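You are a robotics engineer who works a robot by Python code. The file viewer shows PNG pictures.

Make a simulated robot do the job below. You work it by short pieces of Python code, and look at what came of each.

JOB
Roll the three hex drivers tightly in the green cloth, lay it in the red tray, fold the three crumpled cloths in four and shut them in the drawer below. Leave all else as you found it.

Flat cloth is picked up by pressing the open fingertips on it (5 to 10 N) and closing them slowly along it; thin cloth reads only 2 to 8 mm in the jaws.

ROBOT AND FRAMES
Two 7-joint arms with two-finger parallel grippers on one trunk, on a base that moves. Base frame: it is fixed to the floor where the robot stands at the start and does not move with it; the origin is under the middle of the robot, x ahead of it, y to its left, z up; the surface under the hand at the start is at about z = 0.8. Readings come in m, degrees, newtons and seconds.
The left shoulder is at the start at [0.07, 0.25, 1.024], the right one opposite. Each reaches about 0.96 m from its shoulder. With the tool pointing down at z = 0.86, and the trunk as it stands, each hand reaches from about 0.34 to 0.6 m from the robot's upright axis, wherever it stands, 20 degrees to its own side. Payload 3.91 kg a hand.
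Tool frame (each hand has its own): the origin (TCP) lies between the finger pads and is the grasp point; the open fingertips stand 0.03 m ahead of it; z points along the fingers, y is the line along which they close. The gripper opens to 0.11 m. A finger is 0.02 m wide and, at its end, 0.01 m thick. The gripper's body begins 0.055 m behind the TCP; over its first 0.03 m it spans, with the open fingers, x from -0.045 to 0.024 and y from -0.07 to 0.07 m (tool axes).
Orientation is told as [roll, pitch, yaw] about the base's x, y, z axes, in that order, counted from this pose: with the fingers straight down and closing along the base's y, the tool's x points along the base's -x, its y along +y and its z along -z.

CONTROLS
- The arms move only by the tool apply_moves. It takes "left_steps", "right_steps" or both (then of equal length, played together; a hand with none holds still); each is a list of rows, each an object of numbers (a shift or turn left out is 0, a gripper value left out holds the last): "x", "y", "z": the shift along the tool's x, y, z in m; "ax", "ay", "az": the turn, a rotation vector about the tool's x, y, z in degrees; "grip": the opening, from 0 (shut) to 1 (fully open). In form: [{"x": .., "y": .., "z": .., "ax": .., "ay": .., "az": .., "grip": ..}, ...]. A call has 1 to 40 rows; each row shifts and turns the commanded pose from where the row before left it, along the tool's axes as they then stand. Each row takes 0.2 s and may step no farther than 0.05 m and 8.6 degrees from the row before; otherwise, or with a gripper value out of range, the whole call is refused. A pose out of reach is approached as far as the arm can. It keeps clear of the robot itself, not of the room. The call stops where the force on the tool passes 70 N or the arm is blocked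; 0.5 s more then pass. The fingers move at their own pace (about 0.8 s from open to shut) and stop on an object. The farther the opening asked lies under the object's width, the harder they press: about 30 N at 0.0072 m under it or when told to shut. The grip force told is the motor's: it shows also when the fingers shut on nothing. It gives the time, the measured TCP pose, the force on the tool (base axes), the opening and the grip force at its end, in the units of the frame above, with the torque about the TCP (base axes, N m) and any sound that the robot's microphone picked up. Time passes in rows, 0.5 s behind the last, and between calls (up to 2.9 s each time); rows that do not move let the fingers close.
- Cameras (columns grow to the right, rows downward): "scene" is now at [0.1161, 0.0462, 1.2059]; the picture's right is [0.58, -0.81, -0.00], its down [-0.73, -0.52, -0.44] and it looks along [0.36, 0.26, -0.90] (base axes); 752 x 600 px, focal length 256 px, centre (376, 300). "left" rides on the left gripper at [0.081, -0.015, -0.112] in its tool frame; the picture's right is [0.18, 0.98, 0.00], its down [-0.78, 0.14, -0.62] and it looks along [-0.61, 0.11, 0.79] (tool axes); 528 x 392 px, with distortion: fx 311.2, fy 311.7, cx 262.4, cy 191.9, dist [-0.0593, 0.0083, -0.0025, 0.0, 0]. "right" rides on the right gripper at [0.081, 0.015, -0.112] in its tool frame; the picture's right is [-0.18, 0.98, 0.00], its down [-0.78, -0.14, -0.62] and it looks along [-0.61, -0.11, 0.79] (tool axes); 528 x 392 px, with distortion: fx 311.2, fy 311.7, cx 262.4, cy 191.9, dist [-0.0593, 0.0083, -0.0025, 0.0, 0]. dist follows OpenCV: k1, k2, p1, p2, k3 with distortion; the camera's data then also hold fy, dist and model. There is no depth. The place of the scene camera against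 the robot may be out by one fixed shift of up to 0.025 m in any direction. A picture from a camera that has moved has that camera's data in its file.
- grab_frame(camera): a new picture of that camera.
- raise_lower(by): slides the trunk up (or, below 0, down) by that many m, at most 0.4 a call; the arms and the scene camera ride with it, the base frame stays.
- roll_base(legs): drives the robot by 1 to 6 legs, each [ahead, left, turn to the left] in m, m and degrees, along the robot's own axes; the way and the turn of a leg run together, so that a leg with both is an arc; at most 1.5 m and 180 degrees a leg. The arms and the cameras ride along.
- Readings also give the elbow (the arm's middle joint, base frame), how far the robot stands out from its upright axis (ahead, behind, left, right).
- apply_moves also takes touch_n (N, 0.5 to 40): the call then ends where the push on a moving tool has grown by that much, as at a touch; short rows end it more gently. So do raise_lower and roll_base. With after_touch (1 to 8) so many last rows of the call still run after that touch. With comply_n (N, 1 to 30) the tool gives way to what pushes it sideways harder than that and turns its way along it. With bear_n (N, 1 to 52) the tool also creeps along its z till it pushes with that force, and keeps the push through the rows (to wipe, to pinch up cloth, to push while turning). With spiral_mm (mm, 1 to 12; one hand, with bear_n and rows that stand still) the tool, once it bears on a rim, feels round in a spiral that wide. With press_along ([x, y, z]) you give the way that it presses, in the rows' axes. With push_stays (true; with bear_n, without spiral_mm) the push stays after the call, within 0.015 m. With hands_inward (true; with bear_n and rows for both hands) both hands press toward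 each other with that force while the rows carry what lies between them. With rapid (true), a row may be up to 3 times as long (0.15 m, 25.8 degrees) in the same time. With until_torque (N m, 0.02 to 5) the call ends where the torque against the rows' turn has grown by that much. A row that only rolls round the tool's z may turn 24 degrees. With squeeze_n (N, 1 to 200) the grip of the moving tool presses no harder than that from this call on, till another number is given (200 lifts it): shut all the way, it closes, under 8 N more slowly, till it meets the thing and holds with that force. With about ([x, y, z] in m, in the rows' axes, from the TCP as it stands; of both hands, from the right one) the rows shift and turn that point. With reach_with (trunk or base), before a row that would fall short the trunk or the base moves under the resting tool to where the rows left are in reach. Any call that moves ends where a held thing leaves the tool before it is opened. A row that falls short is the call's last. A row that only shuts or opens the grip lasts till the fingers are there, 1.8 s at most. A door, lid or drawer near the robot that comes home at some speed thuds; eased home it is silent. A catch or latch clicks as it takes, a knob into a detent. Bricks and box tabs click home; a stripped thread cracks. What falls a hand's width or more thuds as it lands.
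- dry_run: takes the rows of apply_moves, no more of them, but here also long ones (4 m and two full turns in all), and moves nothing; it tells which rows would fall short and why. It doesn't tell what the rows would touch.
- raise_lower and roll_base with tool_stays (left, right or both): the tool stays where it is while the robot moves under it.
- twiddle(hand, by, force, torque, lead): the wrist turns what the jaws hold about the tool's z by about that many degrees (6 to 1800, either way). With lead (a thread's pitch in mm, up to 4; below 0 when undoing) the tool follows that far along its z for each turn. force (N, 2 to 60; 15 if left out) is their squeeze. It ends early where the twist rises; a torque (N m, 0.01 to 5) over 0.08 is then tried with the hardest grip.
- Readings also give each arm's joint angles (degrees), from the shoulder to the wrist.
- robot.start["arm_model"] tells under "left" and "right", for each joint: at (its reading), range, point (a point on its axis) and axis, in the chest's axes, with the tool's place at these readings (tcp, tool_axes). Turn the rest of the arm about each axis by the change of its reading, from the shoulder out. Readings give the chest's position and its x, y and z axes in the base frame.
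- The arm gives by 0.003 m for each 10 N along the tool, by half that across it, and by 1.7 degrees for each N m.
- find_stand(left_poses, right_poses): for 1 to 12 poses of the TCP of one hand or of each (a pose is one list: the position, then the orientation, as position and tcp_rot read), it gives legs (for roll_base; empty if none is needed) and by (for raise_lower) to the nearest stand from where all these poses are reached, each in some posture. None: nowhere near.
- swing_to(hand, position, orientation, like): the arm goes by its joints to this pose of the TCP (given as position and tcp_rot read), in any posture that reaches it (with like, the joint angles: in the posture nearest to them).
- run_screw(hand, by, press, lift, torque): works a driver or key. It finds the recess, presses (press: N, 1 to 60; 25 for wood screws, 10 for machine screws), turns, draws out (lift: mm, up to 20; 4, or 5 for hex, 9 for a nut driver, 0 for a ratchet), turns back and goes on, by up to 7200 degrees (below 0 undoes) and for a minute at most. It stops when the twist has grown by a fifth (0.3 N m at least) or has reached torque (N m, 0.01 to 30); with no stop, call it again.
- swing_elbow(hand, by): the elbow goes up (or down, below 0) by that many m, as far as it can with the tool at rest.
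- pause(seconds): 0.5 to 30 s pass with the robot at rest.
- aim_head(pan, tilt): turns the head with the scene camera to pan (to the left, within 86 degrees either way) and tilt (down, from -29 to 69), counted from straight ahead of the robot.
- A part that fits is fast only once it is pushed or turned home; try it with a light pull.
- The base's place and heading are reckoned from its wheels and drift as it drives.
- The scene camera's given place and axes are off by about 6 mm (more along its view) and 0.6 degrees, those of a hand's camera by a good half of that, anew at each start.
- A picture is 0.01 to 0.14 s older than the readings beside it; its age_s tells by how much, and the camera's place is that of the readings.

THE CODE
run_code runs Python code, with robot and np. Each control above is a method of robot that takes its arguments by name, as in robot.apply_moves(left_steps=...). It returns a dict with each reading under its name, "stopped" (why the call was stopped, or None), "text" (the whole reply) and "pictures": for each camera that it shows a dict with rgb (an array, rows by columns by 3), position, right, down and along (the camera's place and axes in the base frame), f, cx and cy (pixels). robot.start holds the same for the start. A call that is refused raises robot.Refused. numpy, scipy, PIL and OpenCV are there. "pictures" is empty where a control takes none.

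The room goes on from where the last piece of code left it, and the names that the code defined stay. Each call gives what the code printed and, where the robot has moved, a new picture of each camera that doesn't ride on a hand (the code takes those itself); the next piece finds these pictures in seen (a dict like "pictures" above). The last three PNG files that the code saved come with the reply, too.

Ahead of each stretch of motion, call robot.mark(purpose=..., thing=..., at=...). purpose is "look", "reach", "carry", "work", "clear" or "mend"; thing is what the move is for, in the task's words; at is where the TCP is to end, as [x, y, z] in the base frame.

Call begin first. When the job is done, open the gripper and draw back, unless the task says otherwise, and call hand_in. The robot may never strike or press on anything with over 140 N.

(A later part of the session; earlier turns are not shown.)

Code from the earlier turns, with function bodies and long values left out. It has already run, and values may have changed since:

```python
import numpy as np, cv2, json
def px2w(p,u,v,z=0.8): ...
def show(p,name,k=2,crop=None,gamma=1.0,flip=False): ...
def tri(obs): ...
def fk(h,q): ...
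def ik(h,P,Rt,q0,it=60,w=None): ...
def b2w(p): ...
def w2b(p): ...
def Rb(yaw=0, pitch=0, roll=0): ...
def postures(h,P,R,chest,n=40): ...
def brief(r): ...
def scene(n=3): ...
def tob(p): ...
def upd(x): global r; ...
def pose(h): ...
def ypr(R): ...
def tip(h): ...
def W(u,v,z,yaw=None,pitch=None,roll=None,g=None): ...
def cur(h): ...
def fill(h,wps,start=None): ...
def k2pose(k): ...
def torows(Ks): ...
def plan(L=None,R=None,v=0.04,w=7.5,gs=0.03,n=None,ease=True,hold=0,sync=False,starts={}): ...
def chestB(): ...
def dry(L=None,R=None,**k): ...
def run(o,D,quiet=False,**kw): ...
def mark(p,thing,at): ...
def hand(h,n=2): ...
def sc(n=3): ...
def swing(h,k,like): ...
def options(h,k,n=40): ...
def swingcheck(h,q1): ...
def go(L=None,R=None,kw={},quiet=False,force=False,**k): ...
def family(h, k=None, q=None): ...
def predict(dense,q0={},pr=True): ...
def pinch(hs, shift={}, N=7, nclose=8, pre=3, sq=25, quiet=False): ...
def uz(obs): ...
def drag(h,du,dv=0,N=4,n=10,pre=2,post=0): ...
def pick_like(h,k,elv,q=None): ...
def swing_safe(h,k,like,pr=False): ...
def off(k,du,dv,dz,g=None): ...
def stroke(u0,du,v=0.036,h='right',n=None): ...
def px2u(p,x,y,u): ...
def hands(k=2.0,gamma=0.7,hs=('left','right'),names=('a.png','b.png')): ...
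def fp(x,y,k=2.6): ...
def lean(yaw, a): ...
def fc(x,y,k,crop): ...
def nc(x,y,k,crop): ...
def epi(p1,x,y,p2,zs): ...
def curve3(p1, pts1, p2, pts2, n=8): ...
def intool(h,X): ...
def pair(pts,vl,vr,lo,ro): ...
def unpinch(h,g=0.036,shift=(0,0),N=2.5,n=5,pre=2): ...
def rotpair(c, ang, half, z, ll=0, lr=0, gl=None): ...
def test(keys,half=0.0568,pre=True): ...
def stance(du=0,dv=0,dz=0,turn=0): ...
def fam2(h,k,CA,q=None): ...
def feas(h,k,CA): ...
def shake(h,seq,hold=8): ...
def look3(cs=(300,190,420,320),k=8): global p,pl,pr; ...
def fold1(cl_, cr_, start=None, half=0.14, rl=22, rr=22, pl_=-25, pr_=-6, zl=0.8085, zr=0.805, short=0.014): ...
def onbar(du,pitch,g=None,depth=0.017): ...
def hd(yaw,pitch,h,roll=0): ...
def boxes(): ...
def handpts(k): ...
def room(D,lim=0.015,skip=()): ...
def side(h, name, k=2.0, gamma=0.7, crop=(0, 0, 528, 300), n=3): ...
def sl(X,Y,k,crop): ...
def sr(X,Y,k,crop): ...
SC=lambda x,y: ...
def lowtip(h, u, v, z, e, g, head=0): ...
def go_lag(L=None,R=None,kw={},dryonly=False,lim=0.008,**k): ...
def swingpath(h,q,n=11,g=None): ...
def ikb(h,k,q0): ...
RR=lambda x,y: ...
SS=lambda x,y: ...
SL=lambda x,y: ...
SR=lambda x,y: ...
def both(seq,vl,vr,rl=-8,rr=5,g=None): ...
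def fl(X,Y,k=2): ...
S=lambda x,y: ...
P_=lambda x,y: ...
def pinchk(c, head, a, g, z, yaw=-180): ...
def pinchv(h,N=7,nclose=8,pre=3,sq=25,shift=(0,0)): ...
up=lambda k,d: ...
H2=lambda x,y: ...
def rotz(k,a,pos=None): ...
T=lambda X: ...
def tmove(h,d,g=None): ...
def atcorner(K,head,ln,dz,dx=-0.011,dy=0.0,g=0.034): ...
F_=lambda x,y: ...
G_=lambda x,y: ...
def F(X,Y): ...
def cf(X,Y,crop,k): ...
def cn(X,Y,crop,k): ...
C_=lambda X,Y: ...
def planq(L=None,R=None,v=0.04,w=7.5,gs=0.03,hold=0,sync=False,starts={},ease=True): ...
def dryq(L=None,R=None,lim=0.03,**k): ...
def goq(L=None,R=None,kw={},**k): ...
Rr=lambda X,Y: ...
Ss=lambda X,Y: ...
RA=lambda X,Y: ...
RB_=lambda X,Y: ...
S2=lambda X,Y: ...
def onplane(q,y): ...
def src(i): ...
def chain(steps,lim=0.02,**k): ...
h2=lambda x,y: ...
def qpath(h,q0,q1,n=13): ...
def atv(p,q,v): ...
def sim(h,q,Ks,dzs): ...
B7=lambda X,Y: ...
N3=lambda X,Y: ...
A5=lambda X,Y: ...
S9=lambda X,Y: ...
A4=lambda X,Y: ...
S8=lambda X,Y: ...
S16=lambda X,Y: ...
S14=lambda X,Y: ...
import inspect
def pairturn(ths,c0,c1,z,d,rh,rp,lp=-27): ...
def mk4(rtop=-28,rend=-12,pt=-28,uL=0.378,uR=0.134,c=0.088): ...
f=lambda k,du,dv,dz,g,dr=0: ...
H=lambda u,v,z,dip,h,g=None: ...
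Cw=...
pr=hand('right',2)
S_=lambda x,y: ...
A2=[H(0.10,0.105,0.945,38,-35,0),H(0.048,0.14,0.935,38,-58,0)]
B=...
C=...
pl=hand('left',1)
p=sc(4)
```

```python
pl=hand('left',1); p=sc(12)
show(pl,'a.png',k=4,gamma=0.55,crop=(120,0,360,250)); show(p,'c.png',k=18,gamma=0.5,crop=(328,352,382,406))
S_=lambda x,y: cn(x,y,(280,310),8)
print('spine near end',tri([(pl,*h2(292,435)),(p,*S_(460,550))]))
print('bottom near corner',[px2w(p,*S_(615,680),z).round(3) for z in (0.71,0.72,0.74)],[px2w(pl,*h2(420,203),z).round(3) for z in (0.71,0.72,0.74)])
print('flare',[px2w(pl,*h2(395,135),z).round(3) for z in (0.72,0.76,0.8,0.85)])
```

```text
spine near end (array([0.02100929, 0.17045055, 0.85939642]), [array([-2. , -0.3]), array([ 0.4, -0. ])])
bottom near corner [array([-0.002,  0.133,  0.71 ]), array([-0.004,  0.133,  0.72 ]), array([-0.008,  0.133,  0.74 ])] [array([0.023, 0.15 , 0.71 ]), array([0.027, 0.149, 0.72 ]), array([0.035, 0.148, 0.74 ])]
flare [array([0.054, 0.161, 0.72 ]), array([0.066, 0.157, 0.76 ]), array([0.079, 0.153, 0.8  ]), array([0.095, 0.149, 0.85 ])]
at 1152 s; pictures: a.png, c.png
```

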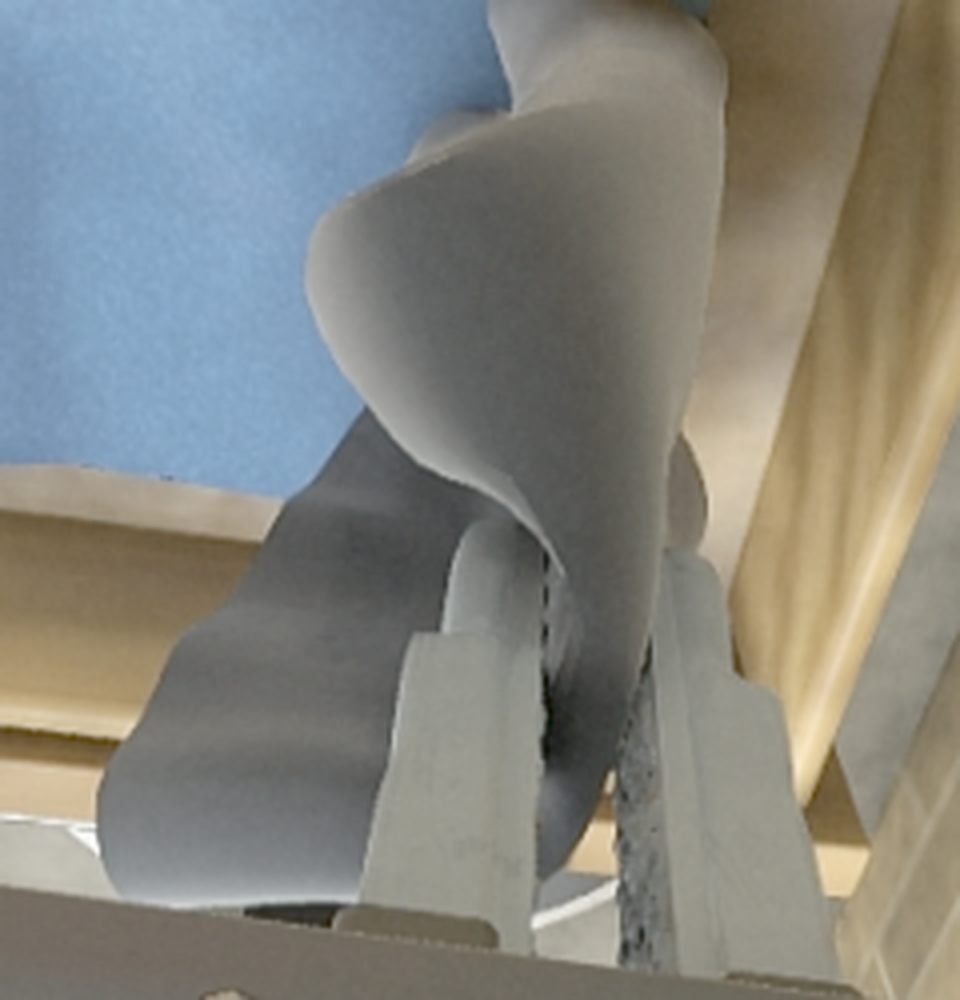

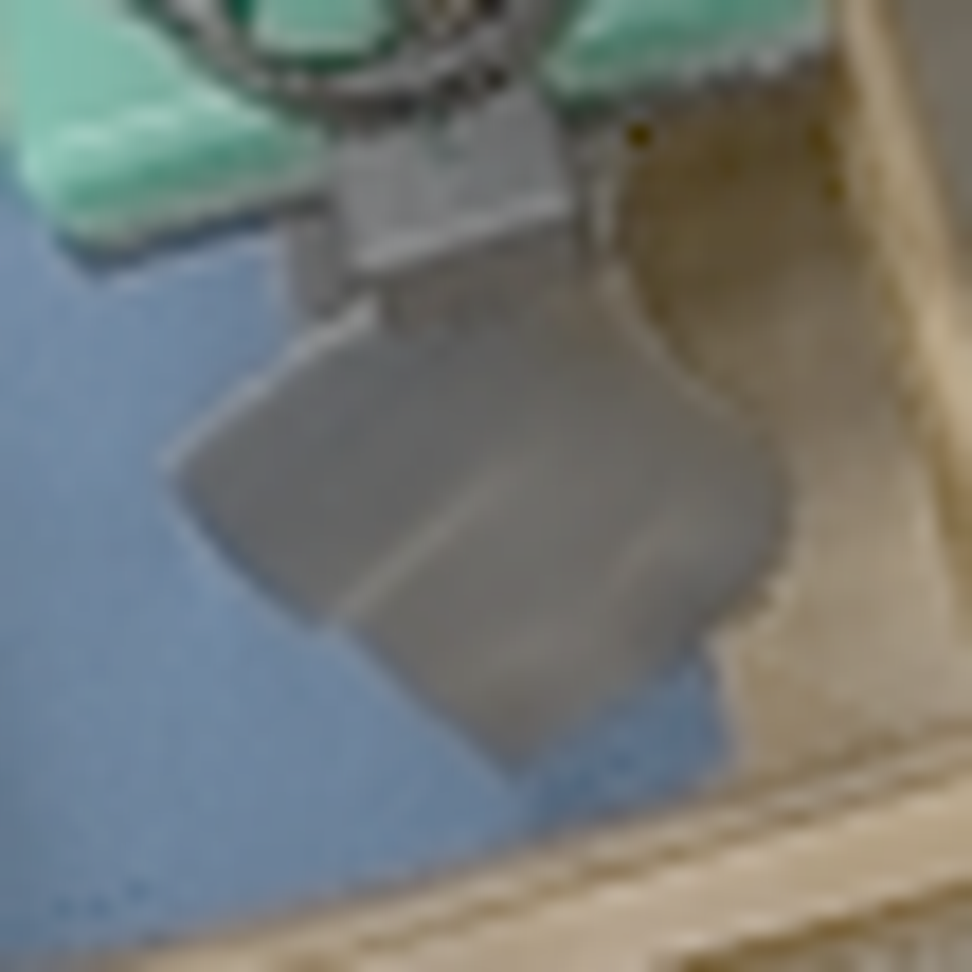

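```python
G=lambda u,v,z,r,g=None: W(u,v,z,-180,0,r,g)
T=[G(0.053,0.16,0.845,2),G(0.053,0.30,0.847,12),G(0.053,0.372,0.838,16)]
C=[G(0.053,0.368,0.818,12),G(0.054,0.352,0.798,12),G(0.054,0.328,0.772,16),G(0.055,0.299,0.742,22),G(0.056,0.275,0.721,26)]
Cw=[G(0.056,0.274,0.724,26,0.018),G(0.056,0.263,0.730,26,0.024),G(0.056,0.244,0.737,26,0.027),G(0.054,0.236,0.78,18,0.03),G(0.045,0.245,0.845,5,0.03)]
chain([('over',T,None),('lay',C,None),('rel',Cw,None)],lim=0.03,v=0.016,w=4)
o,D=dryq(T,None,v=0.016,w=4,lim=0.03)
mark('carry','black cloth',[0.056,0.275,0.721])
goq(T,None,v=0.016,w=4,hold=4)
pl=hand('left',1); p=sc(4)
show(pl,'a.png',k=2,gamma=0.6); show(p,'c.png',k=8,gamma=0.6,crop=(215,320,335,440))
```

```text
== over 18
 model left err 0.0002 elbow v 0.31 0.54 zmin 1.32 j6 59 end [0.15 0.54 1.32] [  82.   36. -146.  118.   52.  -59.  -69.]
  shelf distance 0.353
  left {}
== lay 12
 model left err 0.0002 elbow v 0.39 0.55 zmin 1.21 j6 65 end [0.15 0.39 1.21] [  65.   13. -140.   90.   64.  -65.  -71.]
  shelf distance 0.357
  left {'cam/bench': (0.017, 12), 'fingers/drawer floor': (0.0271, 12)}
== rel 12
 model left err 0.0002 elbow v 0.37 0.49 zmin 1.21 j6 67 end [0.17 0.49 1.3 ] [  78.   28. -136.  117.   53.  -57.  -64.]
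  shelf distance 0.35
  left {'cam/bench': (0.017, 0), 'fingers/drawer floor': (0.0259, 1)}
18 rows: every row is in reach
 model left err 0.0002 elbow v 0.31 0.54 zmin 1.32 j6 59 end [0.15 0.54 1.32] [  82.   36. -146.  118.   52.  -59.  -69.]
  shelf distance 0.353
  left {}
t=1156.6 stop=None base=[-0.2985, 0.1901, -18.6] chest z=1.3862
 left: P[0.0514 0.3644 0.8674] tip[0.0514 0.3727 0.8386] rpy[ -16.1    0.1 -180. ] F[ 0.2 -0.6 -0.4] op=0.0105 gf=26.4 el[0.09 0.61 1.26] q[  66   48 -124  119   47  -74  -81]
 right: P[ 0.3071 -0.1204  0.9579] tip[ 0.3197 -0.1247  0.931 ] rpy[-25.3   7.6  86.8] F[ 1.  -0.3 -0.5] op=0.0336 gf=0.0 el[-0.11 -0.22  1.05] q[ 28  12 -32  88   8 -85 -68]
  | left joints allow a turn about the tool's z of: [100.0, -350.0]
  | stops so far: 1
at 1157 s; pictures: scene, a.png, c.png
```

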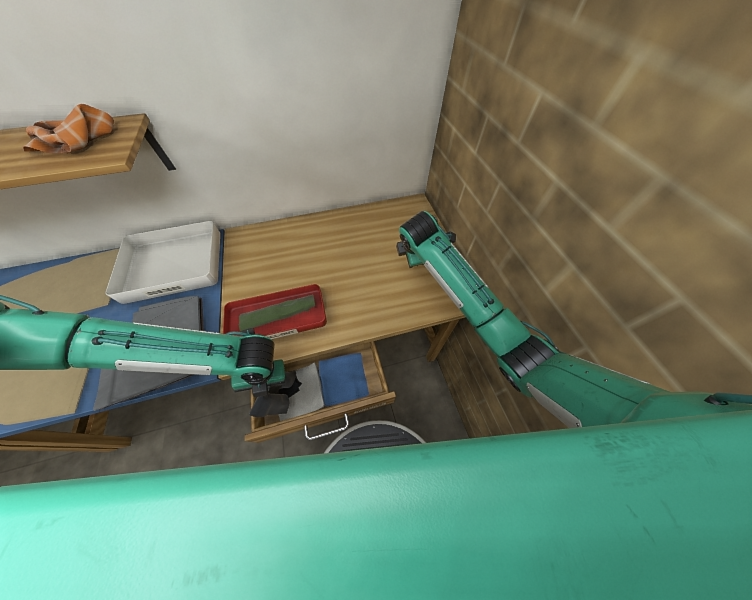

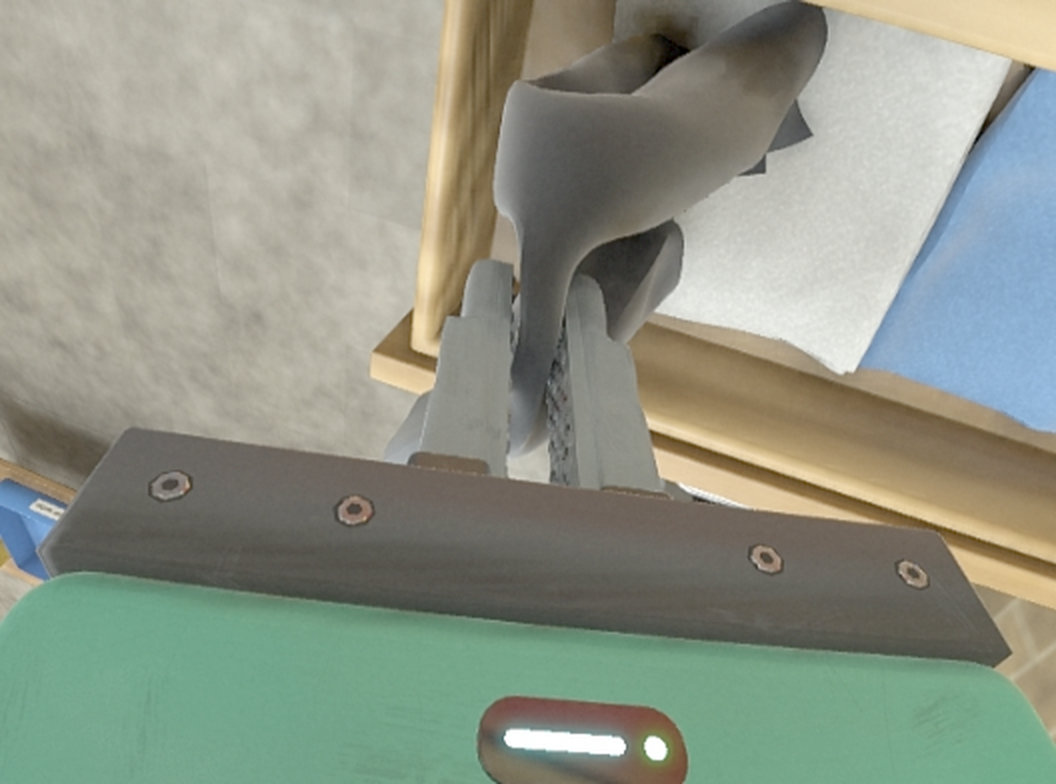

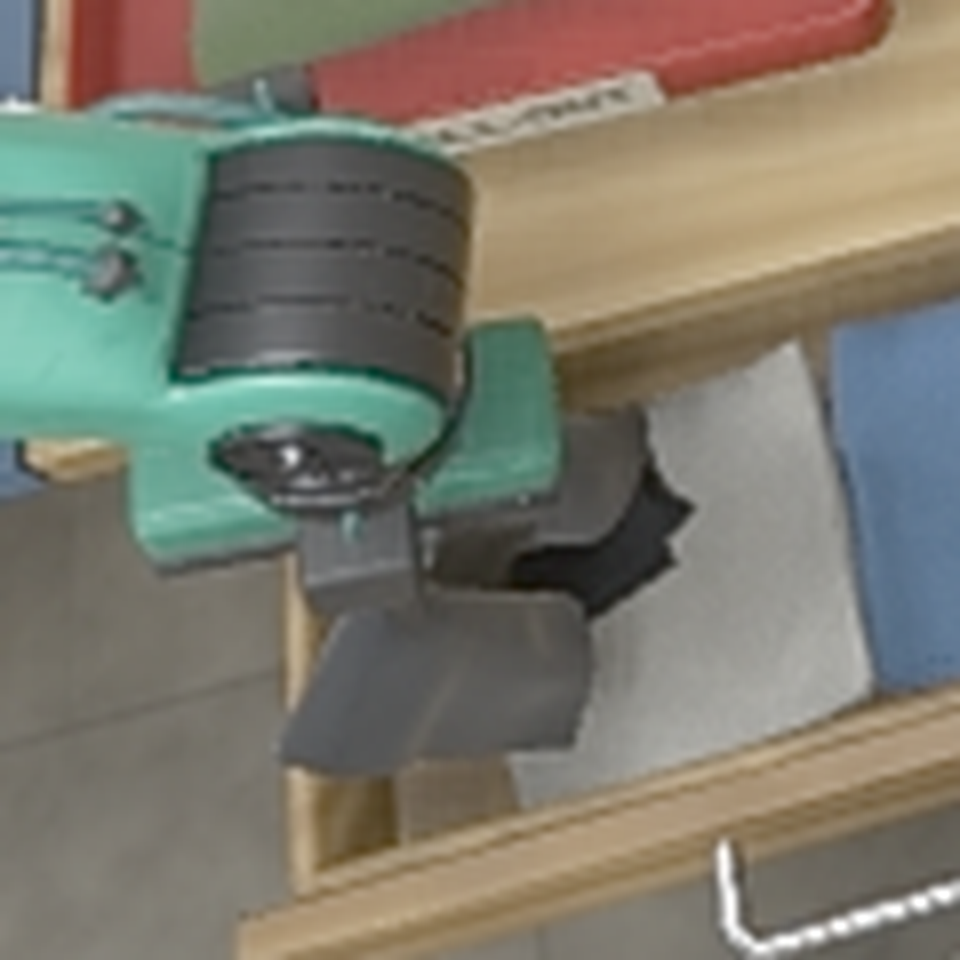

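```python
U=[G(0.052,0.35,0.89,10),G(0.052,0.325,0.96,2),W(0.06,0.30,1.06,-180,-4,0),W(0.14,0.22,1.14,-180,-12,-3),W(0.28,0.10,1.18,-178,-25,-8)]
o,D=dryq(U,None,v=0.02,w=4,lim=0.03)
D['right']=np.array([cur('right')]*len(D['left'])); room(D,0.03)
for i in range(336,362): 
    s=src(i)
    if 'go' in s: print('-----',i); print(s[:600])
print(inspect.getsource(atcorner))
```

```text
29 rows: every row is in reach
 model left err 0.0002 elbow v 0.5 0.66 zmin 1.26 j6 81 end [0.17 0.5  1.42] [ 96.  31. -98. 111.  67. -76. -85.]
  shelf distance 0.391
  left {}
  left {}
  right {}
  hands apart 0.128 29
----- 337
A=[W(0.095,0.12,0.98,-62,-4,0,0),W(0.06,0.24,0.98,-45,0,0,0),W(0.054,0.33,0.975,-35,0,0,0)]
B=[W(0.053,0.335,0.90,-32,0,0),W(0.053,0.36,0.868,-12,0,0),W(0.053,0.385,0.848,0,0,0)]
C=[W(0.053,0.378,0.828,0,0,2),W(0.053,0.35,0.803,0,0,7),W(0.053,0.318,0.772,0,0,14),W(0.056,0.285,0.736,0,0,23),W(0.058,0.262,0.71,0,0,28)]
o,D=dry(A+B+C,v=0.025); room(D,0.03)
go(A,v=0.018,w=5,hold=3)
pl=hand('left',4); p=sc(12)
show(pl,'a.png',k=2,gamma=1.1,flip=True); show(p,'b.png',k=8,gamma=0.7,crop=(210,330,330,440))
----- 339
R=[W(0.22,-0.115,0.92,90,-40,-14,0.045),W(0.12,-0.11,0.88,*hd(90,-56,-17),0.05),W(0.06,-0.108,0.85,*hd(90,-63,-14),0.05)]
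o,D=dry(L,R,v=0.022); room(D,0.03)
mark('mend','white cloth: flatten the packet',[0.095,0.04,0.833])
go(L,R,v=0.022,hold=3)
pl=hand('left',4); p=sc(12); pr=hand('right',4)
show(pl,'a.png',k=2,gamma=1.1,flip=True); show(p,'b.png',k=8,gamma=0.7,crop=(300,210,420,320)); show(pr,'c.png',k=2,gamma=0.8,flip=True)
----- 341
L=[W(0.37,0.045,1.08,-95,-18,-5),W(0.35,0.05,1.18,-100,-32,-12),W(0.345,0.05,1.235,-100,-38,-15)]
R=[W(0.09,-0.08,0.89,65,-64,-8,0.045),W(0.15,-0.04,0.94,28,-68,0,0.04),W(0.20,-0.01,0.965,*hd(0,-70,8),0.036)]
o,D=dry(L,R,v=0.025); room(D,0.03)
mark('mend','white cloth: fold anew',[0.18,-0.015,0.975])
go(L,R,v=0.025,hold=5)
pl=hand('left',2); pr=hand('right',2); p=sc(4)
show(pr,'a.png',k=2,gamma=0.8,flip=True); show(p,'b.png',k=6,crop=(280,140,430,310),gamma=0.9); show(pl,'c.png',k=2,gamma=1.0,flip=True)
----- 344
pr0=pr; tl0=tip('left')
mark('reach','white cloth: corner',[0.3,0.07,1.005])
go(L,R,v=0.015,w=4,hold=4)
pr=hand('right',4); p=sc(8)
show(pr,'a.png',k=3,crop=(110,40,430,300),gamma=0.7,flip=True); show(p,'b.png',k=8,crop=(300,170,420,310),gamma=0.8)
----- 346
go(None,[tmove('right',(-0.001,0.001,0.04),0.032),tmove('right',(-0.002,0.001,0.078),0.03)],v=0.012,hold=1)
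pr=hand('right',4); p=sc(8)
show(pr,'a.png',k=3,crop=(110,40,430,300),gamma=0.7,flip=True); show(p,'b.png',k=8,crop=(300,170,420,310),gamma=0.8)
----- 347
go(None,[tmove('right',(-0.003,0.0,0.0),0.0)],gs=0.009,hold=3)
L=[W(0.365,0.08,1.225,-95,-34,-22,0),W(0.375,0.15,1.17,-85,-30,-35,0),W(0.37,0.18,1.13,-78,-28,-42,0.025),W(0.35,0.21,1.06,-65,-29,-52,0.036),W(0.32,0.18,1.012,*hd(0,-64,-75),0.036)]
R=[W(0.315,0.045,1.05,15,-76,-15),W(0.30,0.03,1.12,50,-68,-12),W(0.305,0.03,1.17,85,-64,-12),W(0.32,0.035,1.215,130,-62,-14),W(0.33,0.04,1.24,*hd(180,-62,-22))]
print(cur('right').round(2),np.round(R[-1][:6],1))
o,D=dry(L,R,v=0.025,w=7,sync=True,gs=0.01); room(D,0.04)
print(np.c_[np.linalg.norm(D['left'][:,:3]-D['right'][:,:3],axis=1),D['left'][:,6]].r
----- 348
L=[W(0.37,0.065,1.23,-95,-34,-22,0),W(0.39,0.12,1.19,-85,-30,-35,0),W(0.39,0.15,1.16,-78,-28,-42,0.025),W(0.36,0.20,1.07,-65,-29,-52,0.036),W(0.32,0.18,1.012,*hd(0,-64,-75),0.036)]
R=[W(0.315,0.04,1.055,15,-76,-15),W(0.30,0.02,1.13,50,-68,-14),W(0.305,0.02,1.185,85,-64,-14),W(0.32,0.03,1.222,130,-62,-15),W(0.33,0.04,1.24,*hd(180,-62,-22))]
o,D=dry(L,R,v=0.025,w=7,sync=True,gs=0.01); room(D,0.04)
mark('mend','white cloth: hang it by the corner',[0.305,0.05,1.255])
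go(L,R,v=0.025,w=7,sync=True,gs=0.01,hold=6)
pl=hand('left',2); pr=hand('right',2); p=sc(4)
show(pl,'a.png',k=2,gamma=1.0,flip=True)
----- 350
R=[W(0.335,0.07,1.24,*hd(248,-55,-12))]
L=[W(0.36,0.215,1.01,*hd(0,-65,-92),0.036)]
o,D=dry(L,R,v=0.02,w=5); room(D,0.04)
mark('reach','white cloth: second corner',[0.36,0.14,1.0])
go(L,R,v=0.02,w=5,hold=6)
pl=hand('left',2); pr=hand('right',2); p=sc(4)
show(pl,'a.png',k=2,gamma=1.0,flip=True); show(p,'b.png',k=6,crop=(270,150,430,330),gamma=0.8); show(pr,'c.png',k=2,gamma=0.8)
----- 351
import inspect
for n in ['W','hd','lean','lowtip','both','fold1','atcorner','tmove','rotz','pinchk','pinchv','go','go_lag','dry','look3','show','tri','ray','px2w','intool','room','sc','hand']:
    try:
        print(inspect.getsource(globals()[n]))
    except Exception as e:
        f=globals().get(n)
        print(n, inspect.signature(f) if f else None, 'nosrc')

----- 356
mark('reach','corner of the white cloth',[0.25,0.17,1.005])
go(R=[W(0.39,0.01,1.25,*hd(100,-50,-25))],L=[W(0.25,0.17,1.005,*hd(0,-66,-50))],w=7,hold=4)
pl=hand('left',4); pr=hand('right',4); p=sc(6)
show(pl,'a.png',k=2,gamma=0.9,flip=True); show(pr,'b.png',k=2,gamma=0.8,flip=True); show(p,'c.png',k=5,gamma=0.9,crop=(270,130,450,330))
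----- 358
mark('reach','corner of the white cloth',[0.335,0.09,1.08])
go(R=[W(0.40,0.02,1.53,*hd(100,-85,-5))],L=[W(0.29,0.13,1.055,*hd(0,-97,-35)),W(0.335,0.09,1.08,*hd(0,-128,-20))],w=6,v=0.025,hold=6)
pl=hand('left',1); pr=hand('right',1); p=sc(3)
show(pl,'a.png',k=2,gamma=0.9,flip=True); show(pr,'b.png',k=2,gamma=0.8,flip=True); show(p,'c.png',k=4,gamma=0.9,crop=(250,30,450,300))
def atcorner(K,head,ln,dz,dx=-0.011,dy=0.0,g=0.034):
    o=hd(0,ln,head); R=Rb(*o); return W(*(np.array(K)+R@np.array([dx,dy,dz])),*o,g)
at 1157 s; pictures: scene
```

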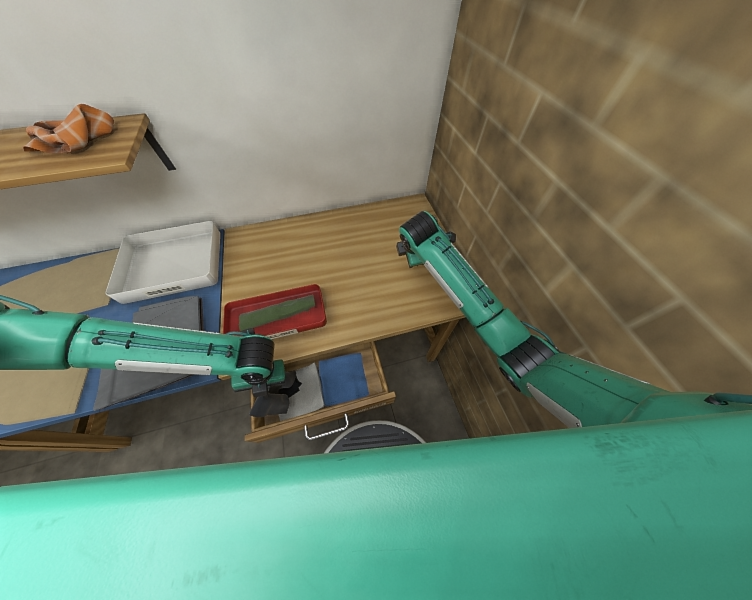

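```python
U=[G(0.052,0.35,0.89,10),G(0.052,0.325,0.96,2),W(0.06,0.30,1.06,-180,-4,0),W(0.14,0.23,1.15,-180,-12,-3),W(0.27,0.13,1.21,-178,-22,-8),W(0.345,0.08,1.225,-176,-28,-10)]
Rw=[W(0.31,-0.12,0.935,86,-28,-8,0.035),W(0.28,-0.105,0.94,72,-38,-8),W(0.24,-0.08,0.95,50,-52,-8),W(0.21,-0.05,0.96,28,-63,-5),W(0.195,-0.02,0.97,*hd(0,-70,12))]
o,D=dryq(U,Rw,v=0.02,w=5,lim=0.04)
Rw2=[W(0.24,-0.08,0.95,50,-52,-14),W(0.195,-0.02,0.97,*hd(0,-70,5))]
o,D=dryq(U,Rw2,v=0.02,w=5,lim=0.04)
```

```text
33 rows: every row is in reach
 model left err 0.0002 elbow v 0.48 0.66 zmin 1.26 j6 81 end [0.17 0.48 1.44] [ 98.  28. -96. 101.  70. -74. -92.]
 model right err 0.0002 elbow v -0.22 -0.08 zmin 0.99 j6 85 end [-0.37 -0.14  0.99] [-12.   6. -21. 114.   2. -31.  -1.]
  shelf distance 0.396
  left {}
  right {}
  hands apart 0.204 19
33 rows: every row is in reach
 model left err 0.0002 elbow v 0.48 0.66 zmin 1.26 j6 81 end [0.17 0.48 1.44] [ 98.  28. -96. 101.  70. -74. -92.]
 model right err 0.0002 elbow v -0.22 -0.09 zmin 0.99 j6 85 end [-0.37 -0.1   0.99] [-13.   1. -22. 114. -13. -32.  10.]
  shelf distance 0.396
  left {}
  right {}
  hands apart 0.185 19
at 1157 s; pictures: scene
```

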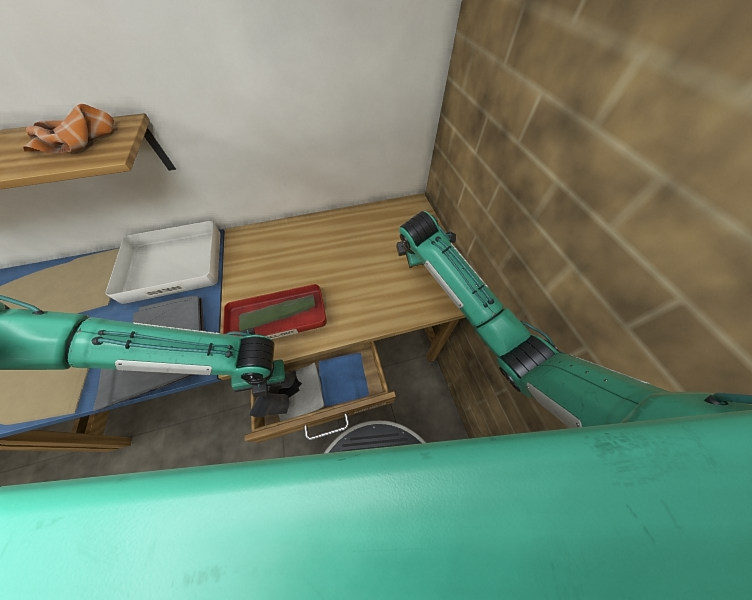

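```python
mark('mend','black cloth: fold anew',[0.345,0.08,1.225])
Rw2=[W(0.24,-0.08,0.95,50,-52,-11),W(0.195,-0.01,0.97,*hd(0,-70,14))]
goq(U,Rw2,v=0.02,w=5,hold=6)
pl=hand('left',1); pr=hand('right',1); p=sc(4)
show(pr,'a.png',k=2,gamma=0.55,flip=True); show(p,'b.png',k=5,crop=(240,130,440,440),gamma=0.6); show(pl,'c.png',k=2,gamma=0.6)
```

```text
t=1164.6 stop=None base=[-0.2985, 0.1901, -18.6] chest z=1.3868
 left: P[0.3329 0.0843 1.251 ] tip[0.3467 0.0792 1.2249] rpy[  11.9   27.2 -175.4] F[ 0.  -0.3 -0.2] op=0.0105 gf=26.2 el[0.17 0.48 1.44] q[ 98  28 -96 101  69 -74 -91]
 right: P[ 0.1675 -0.0174  0.9804] tip[ 0.1949 -0.0106  0.9703] rpy[ -0.1 -70.3  14. ] F[ 0.9 -1.7 -0.9] op=0.0336 gf=0.1 el[-0.37 -0.14  0.99] q[-11   7 -22 114   3 -31  -2]
  | left joints allow a turn about the tool's z of: [80.0, -300.0]
  | right joints allow a turn about the tool's z of: [50.0, -300.0]
  | stops so far: 1
at 1165 s; pictures: scene, a.png, b.png, c.png
```

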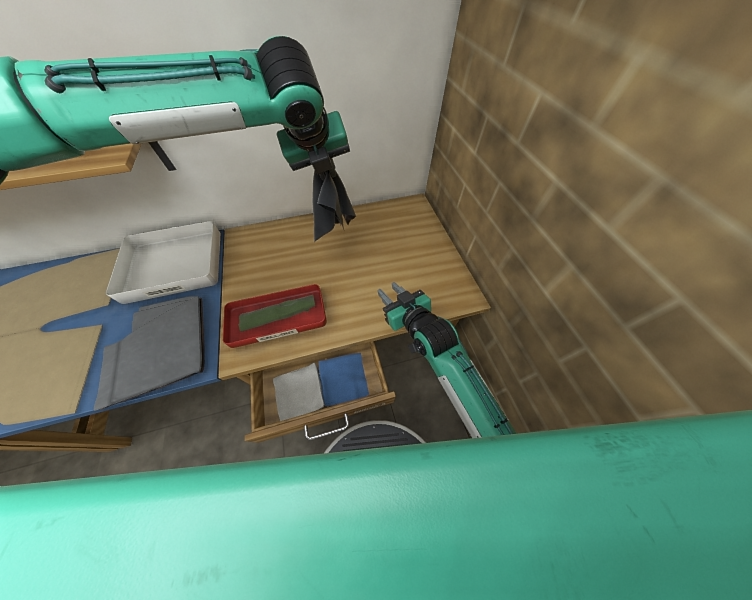

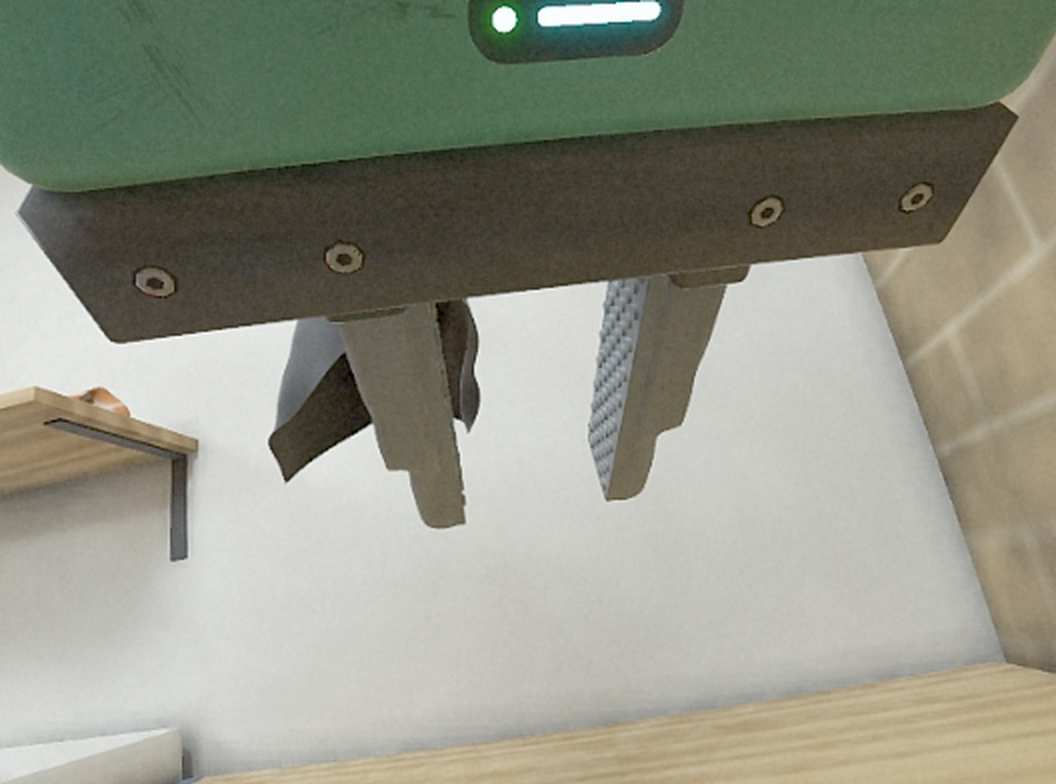

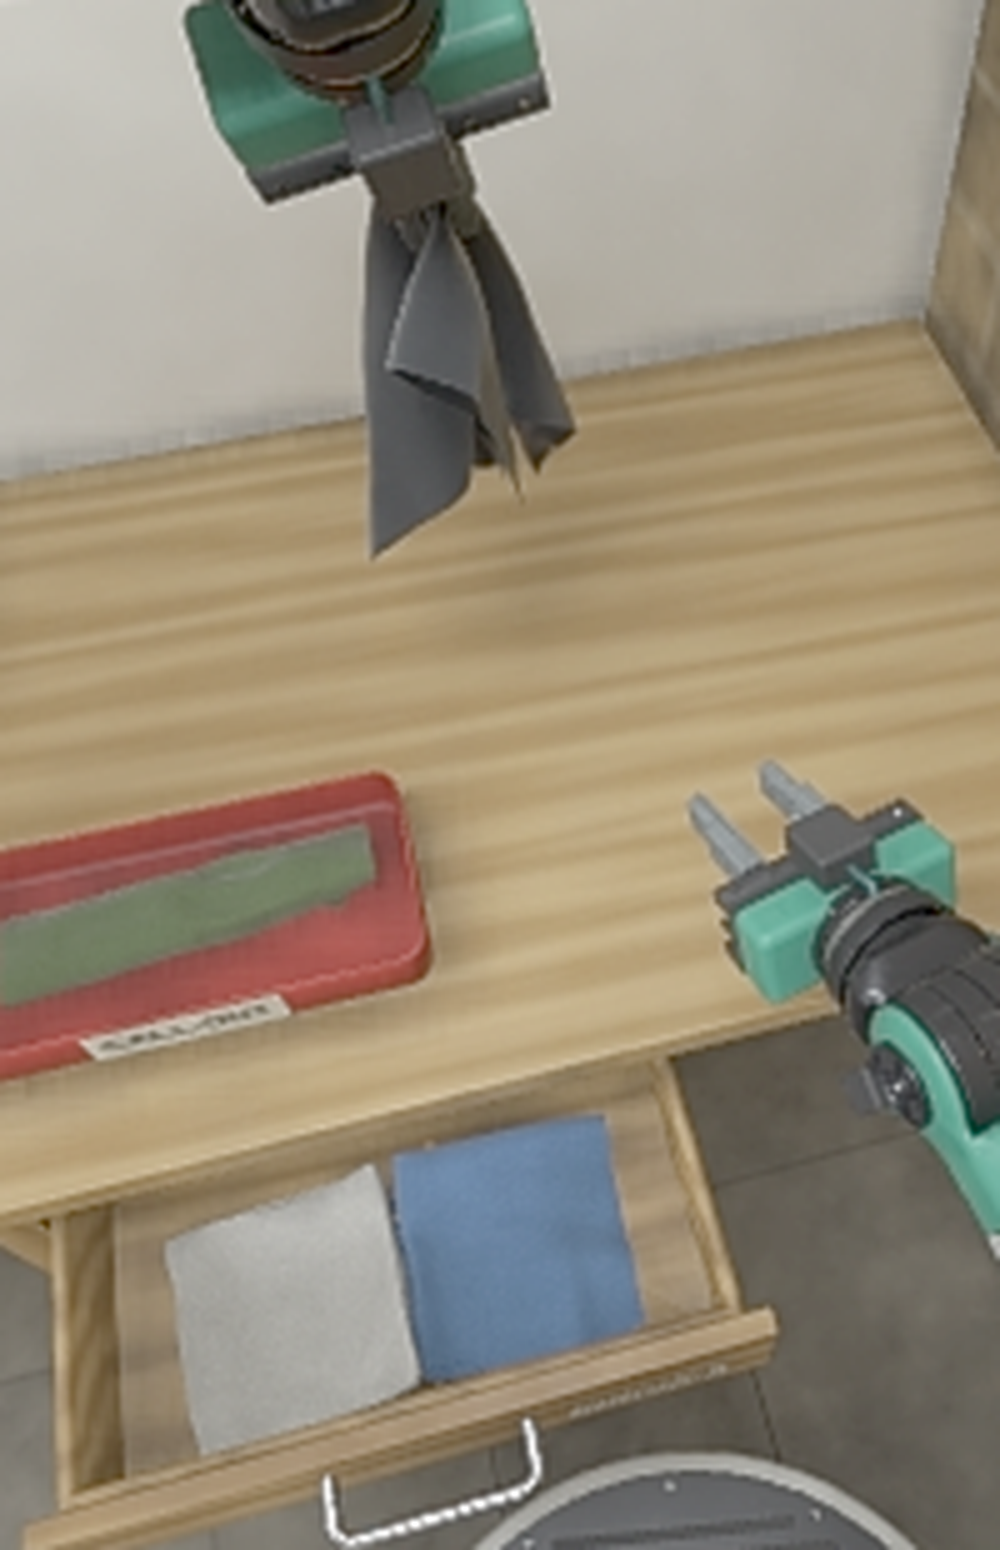

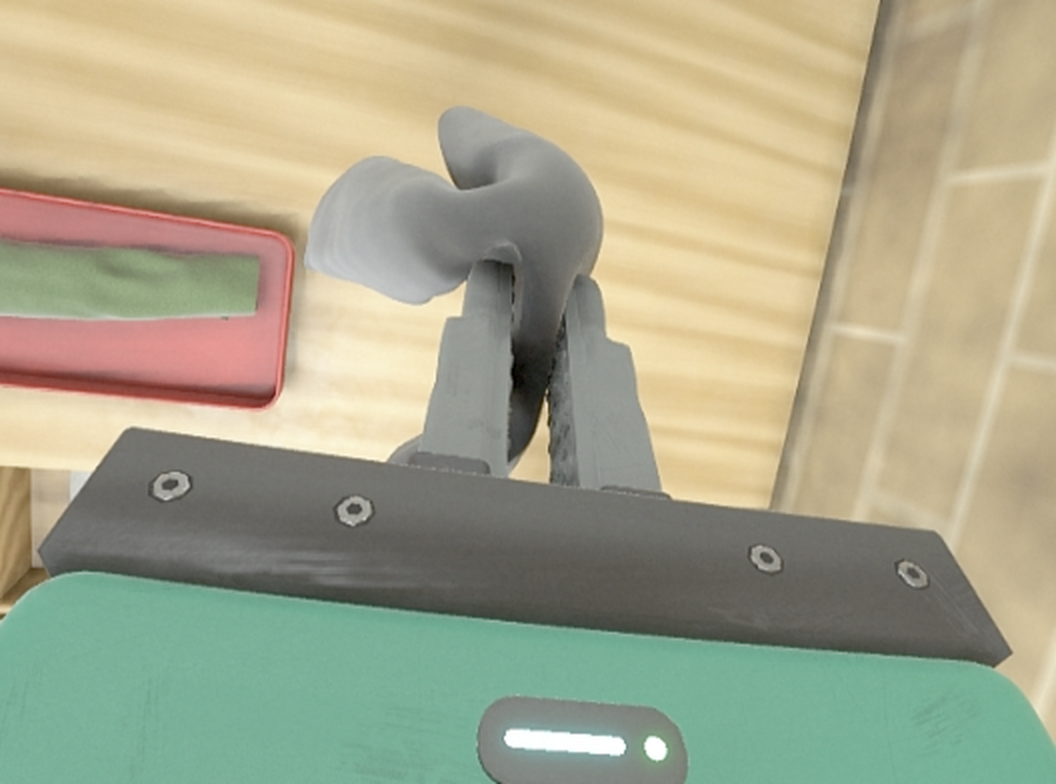

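```python
pl=hand('left',2); pr=hand('right',4); p=sc(12)
cS=(295,160,375,255); cR2=(260,130,420,260)
show(p,'b.png',k=12,crop=cS,gamma=0.5); show(pr,'a.png',k=7,gamma=0.45,flip=True,crop=cR2)
S_=lambda x,y: cn(x,y,(240,130),5)
print(tri([(pr,*F(287,483)),(p,*S_(373,558))]))
for s in [(522,500),(540,470),(575,432)]: print(s,tri([(pr,*F(468,433)),(p,*S_(*s))]))
print(p['position'],pr['position'])
```

```text
(array([0.35838365, 0.15032575, 1.02892179]), [array([-3.4,  1.7]), array([-1. ,  1.1])])
(522, 500) (array([0.376155  , 0.05350658, 1.03820924]), [array([ 3.8, -1.8]), array([ 1.5, -0.8])])
(540, 470) (array([0.38729826, 0.04770817, 1.04357751]), [array([-2.8,  1.5]), array([-1.2,  0.7])])
(575, 432) (array([0.39694291, 0.0366316 , 1.0508208 ]), [array([-12.7,   7.1]), array([-5.3,  3.3])])
[-0.18058785  0.12407553  1.55100267] [ 0.03361512 -0.0341547   0.9414    ]
at 1165 s; pictures: b.png, a.png
```

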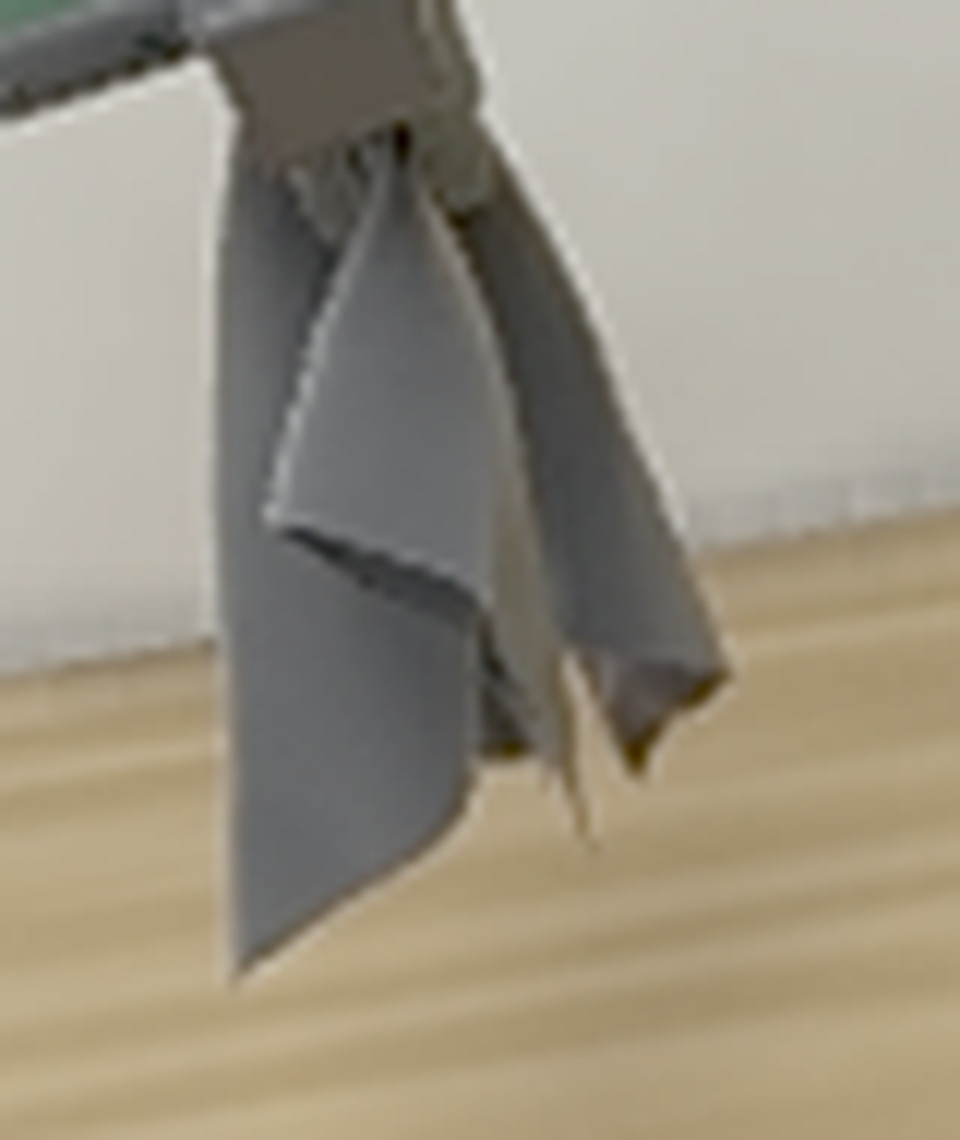

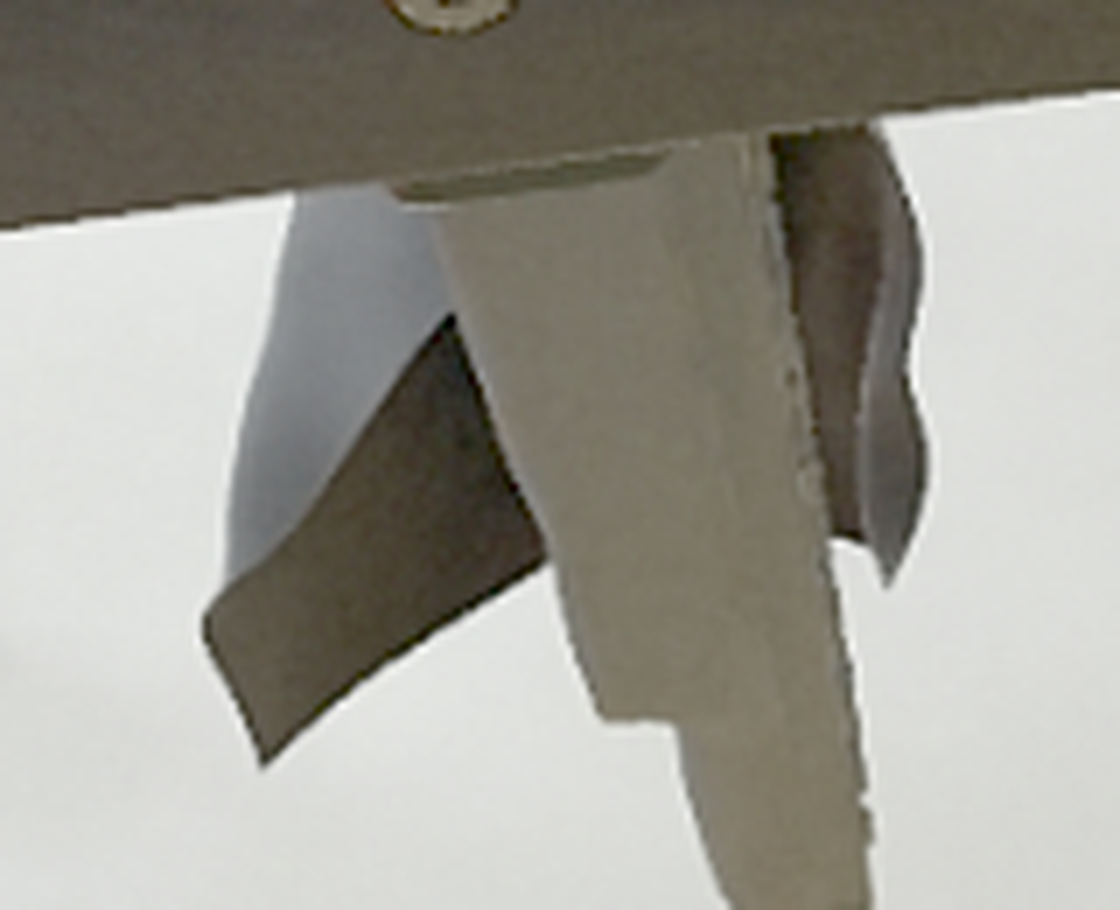

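```python
Rw=[W(0.235,0.04,1.045,*hd(0,-70,18),0.085)]
o,D=dryq(None,Rw,v=0.02,w=5,lim=0.04)
mark('reach','corner of the black cloth',[0.235,0.04,1.045])
pr0=pr; goq(None,Rw,v=0.02,w=5,hold=1)
pr=hand('right',6); p=sc(12)
show(pr,'a.png',k=4,gamma=0.45,flip=True,crop=(130,60,420,270)); show(p,'b.png',k=12,crop=cS,gamma=0.5)
```

```text
7 rows: every row is in reach
 model right err 0.0001 elbow v -0.14 -0.12 zmin 0.99 j6 44 end [-0.29 -0.12  0.99] [ -2.   2. -26. 116.   3. -44.  -3.]
  right {}
t=1167.2 stop=None base=[-0.2985, 0.1901, -18.6] chest z=1.3868
 left: P[0.3328 0.0847 1.2511] tip[0.3467 0.0796 1.225 ] rpy[  11.9   27.2 -175.4] F[ 0.1 -0.2 -0.1] op=0.0105 gf=26.3 el[0.17 0.48 1.44] q[ 98  28 -96 101  69 -74 -91]
 right: P[0.2084 0.0312 1.0554] tip[0.2352 0.0399 1.0451] rpy[ -0.2 -70.   18. ] F[ 0.8 -1.9 -0.8] op=0.0846 gf=0.2 el[-0.3  -0.12  0.99] q[ -2   2 -26 117   3 -44  -2]
  | right joints allow a turn about the tool's z of: [30.0, -310.0]
  | stops so far: 1
at 1167 s; pictures: scene, a.png, b.png
```

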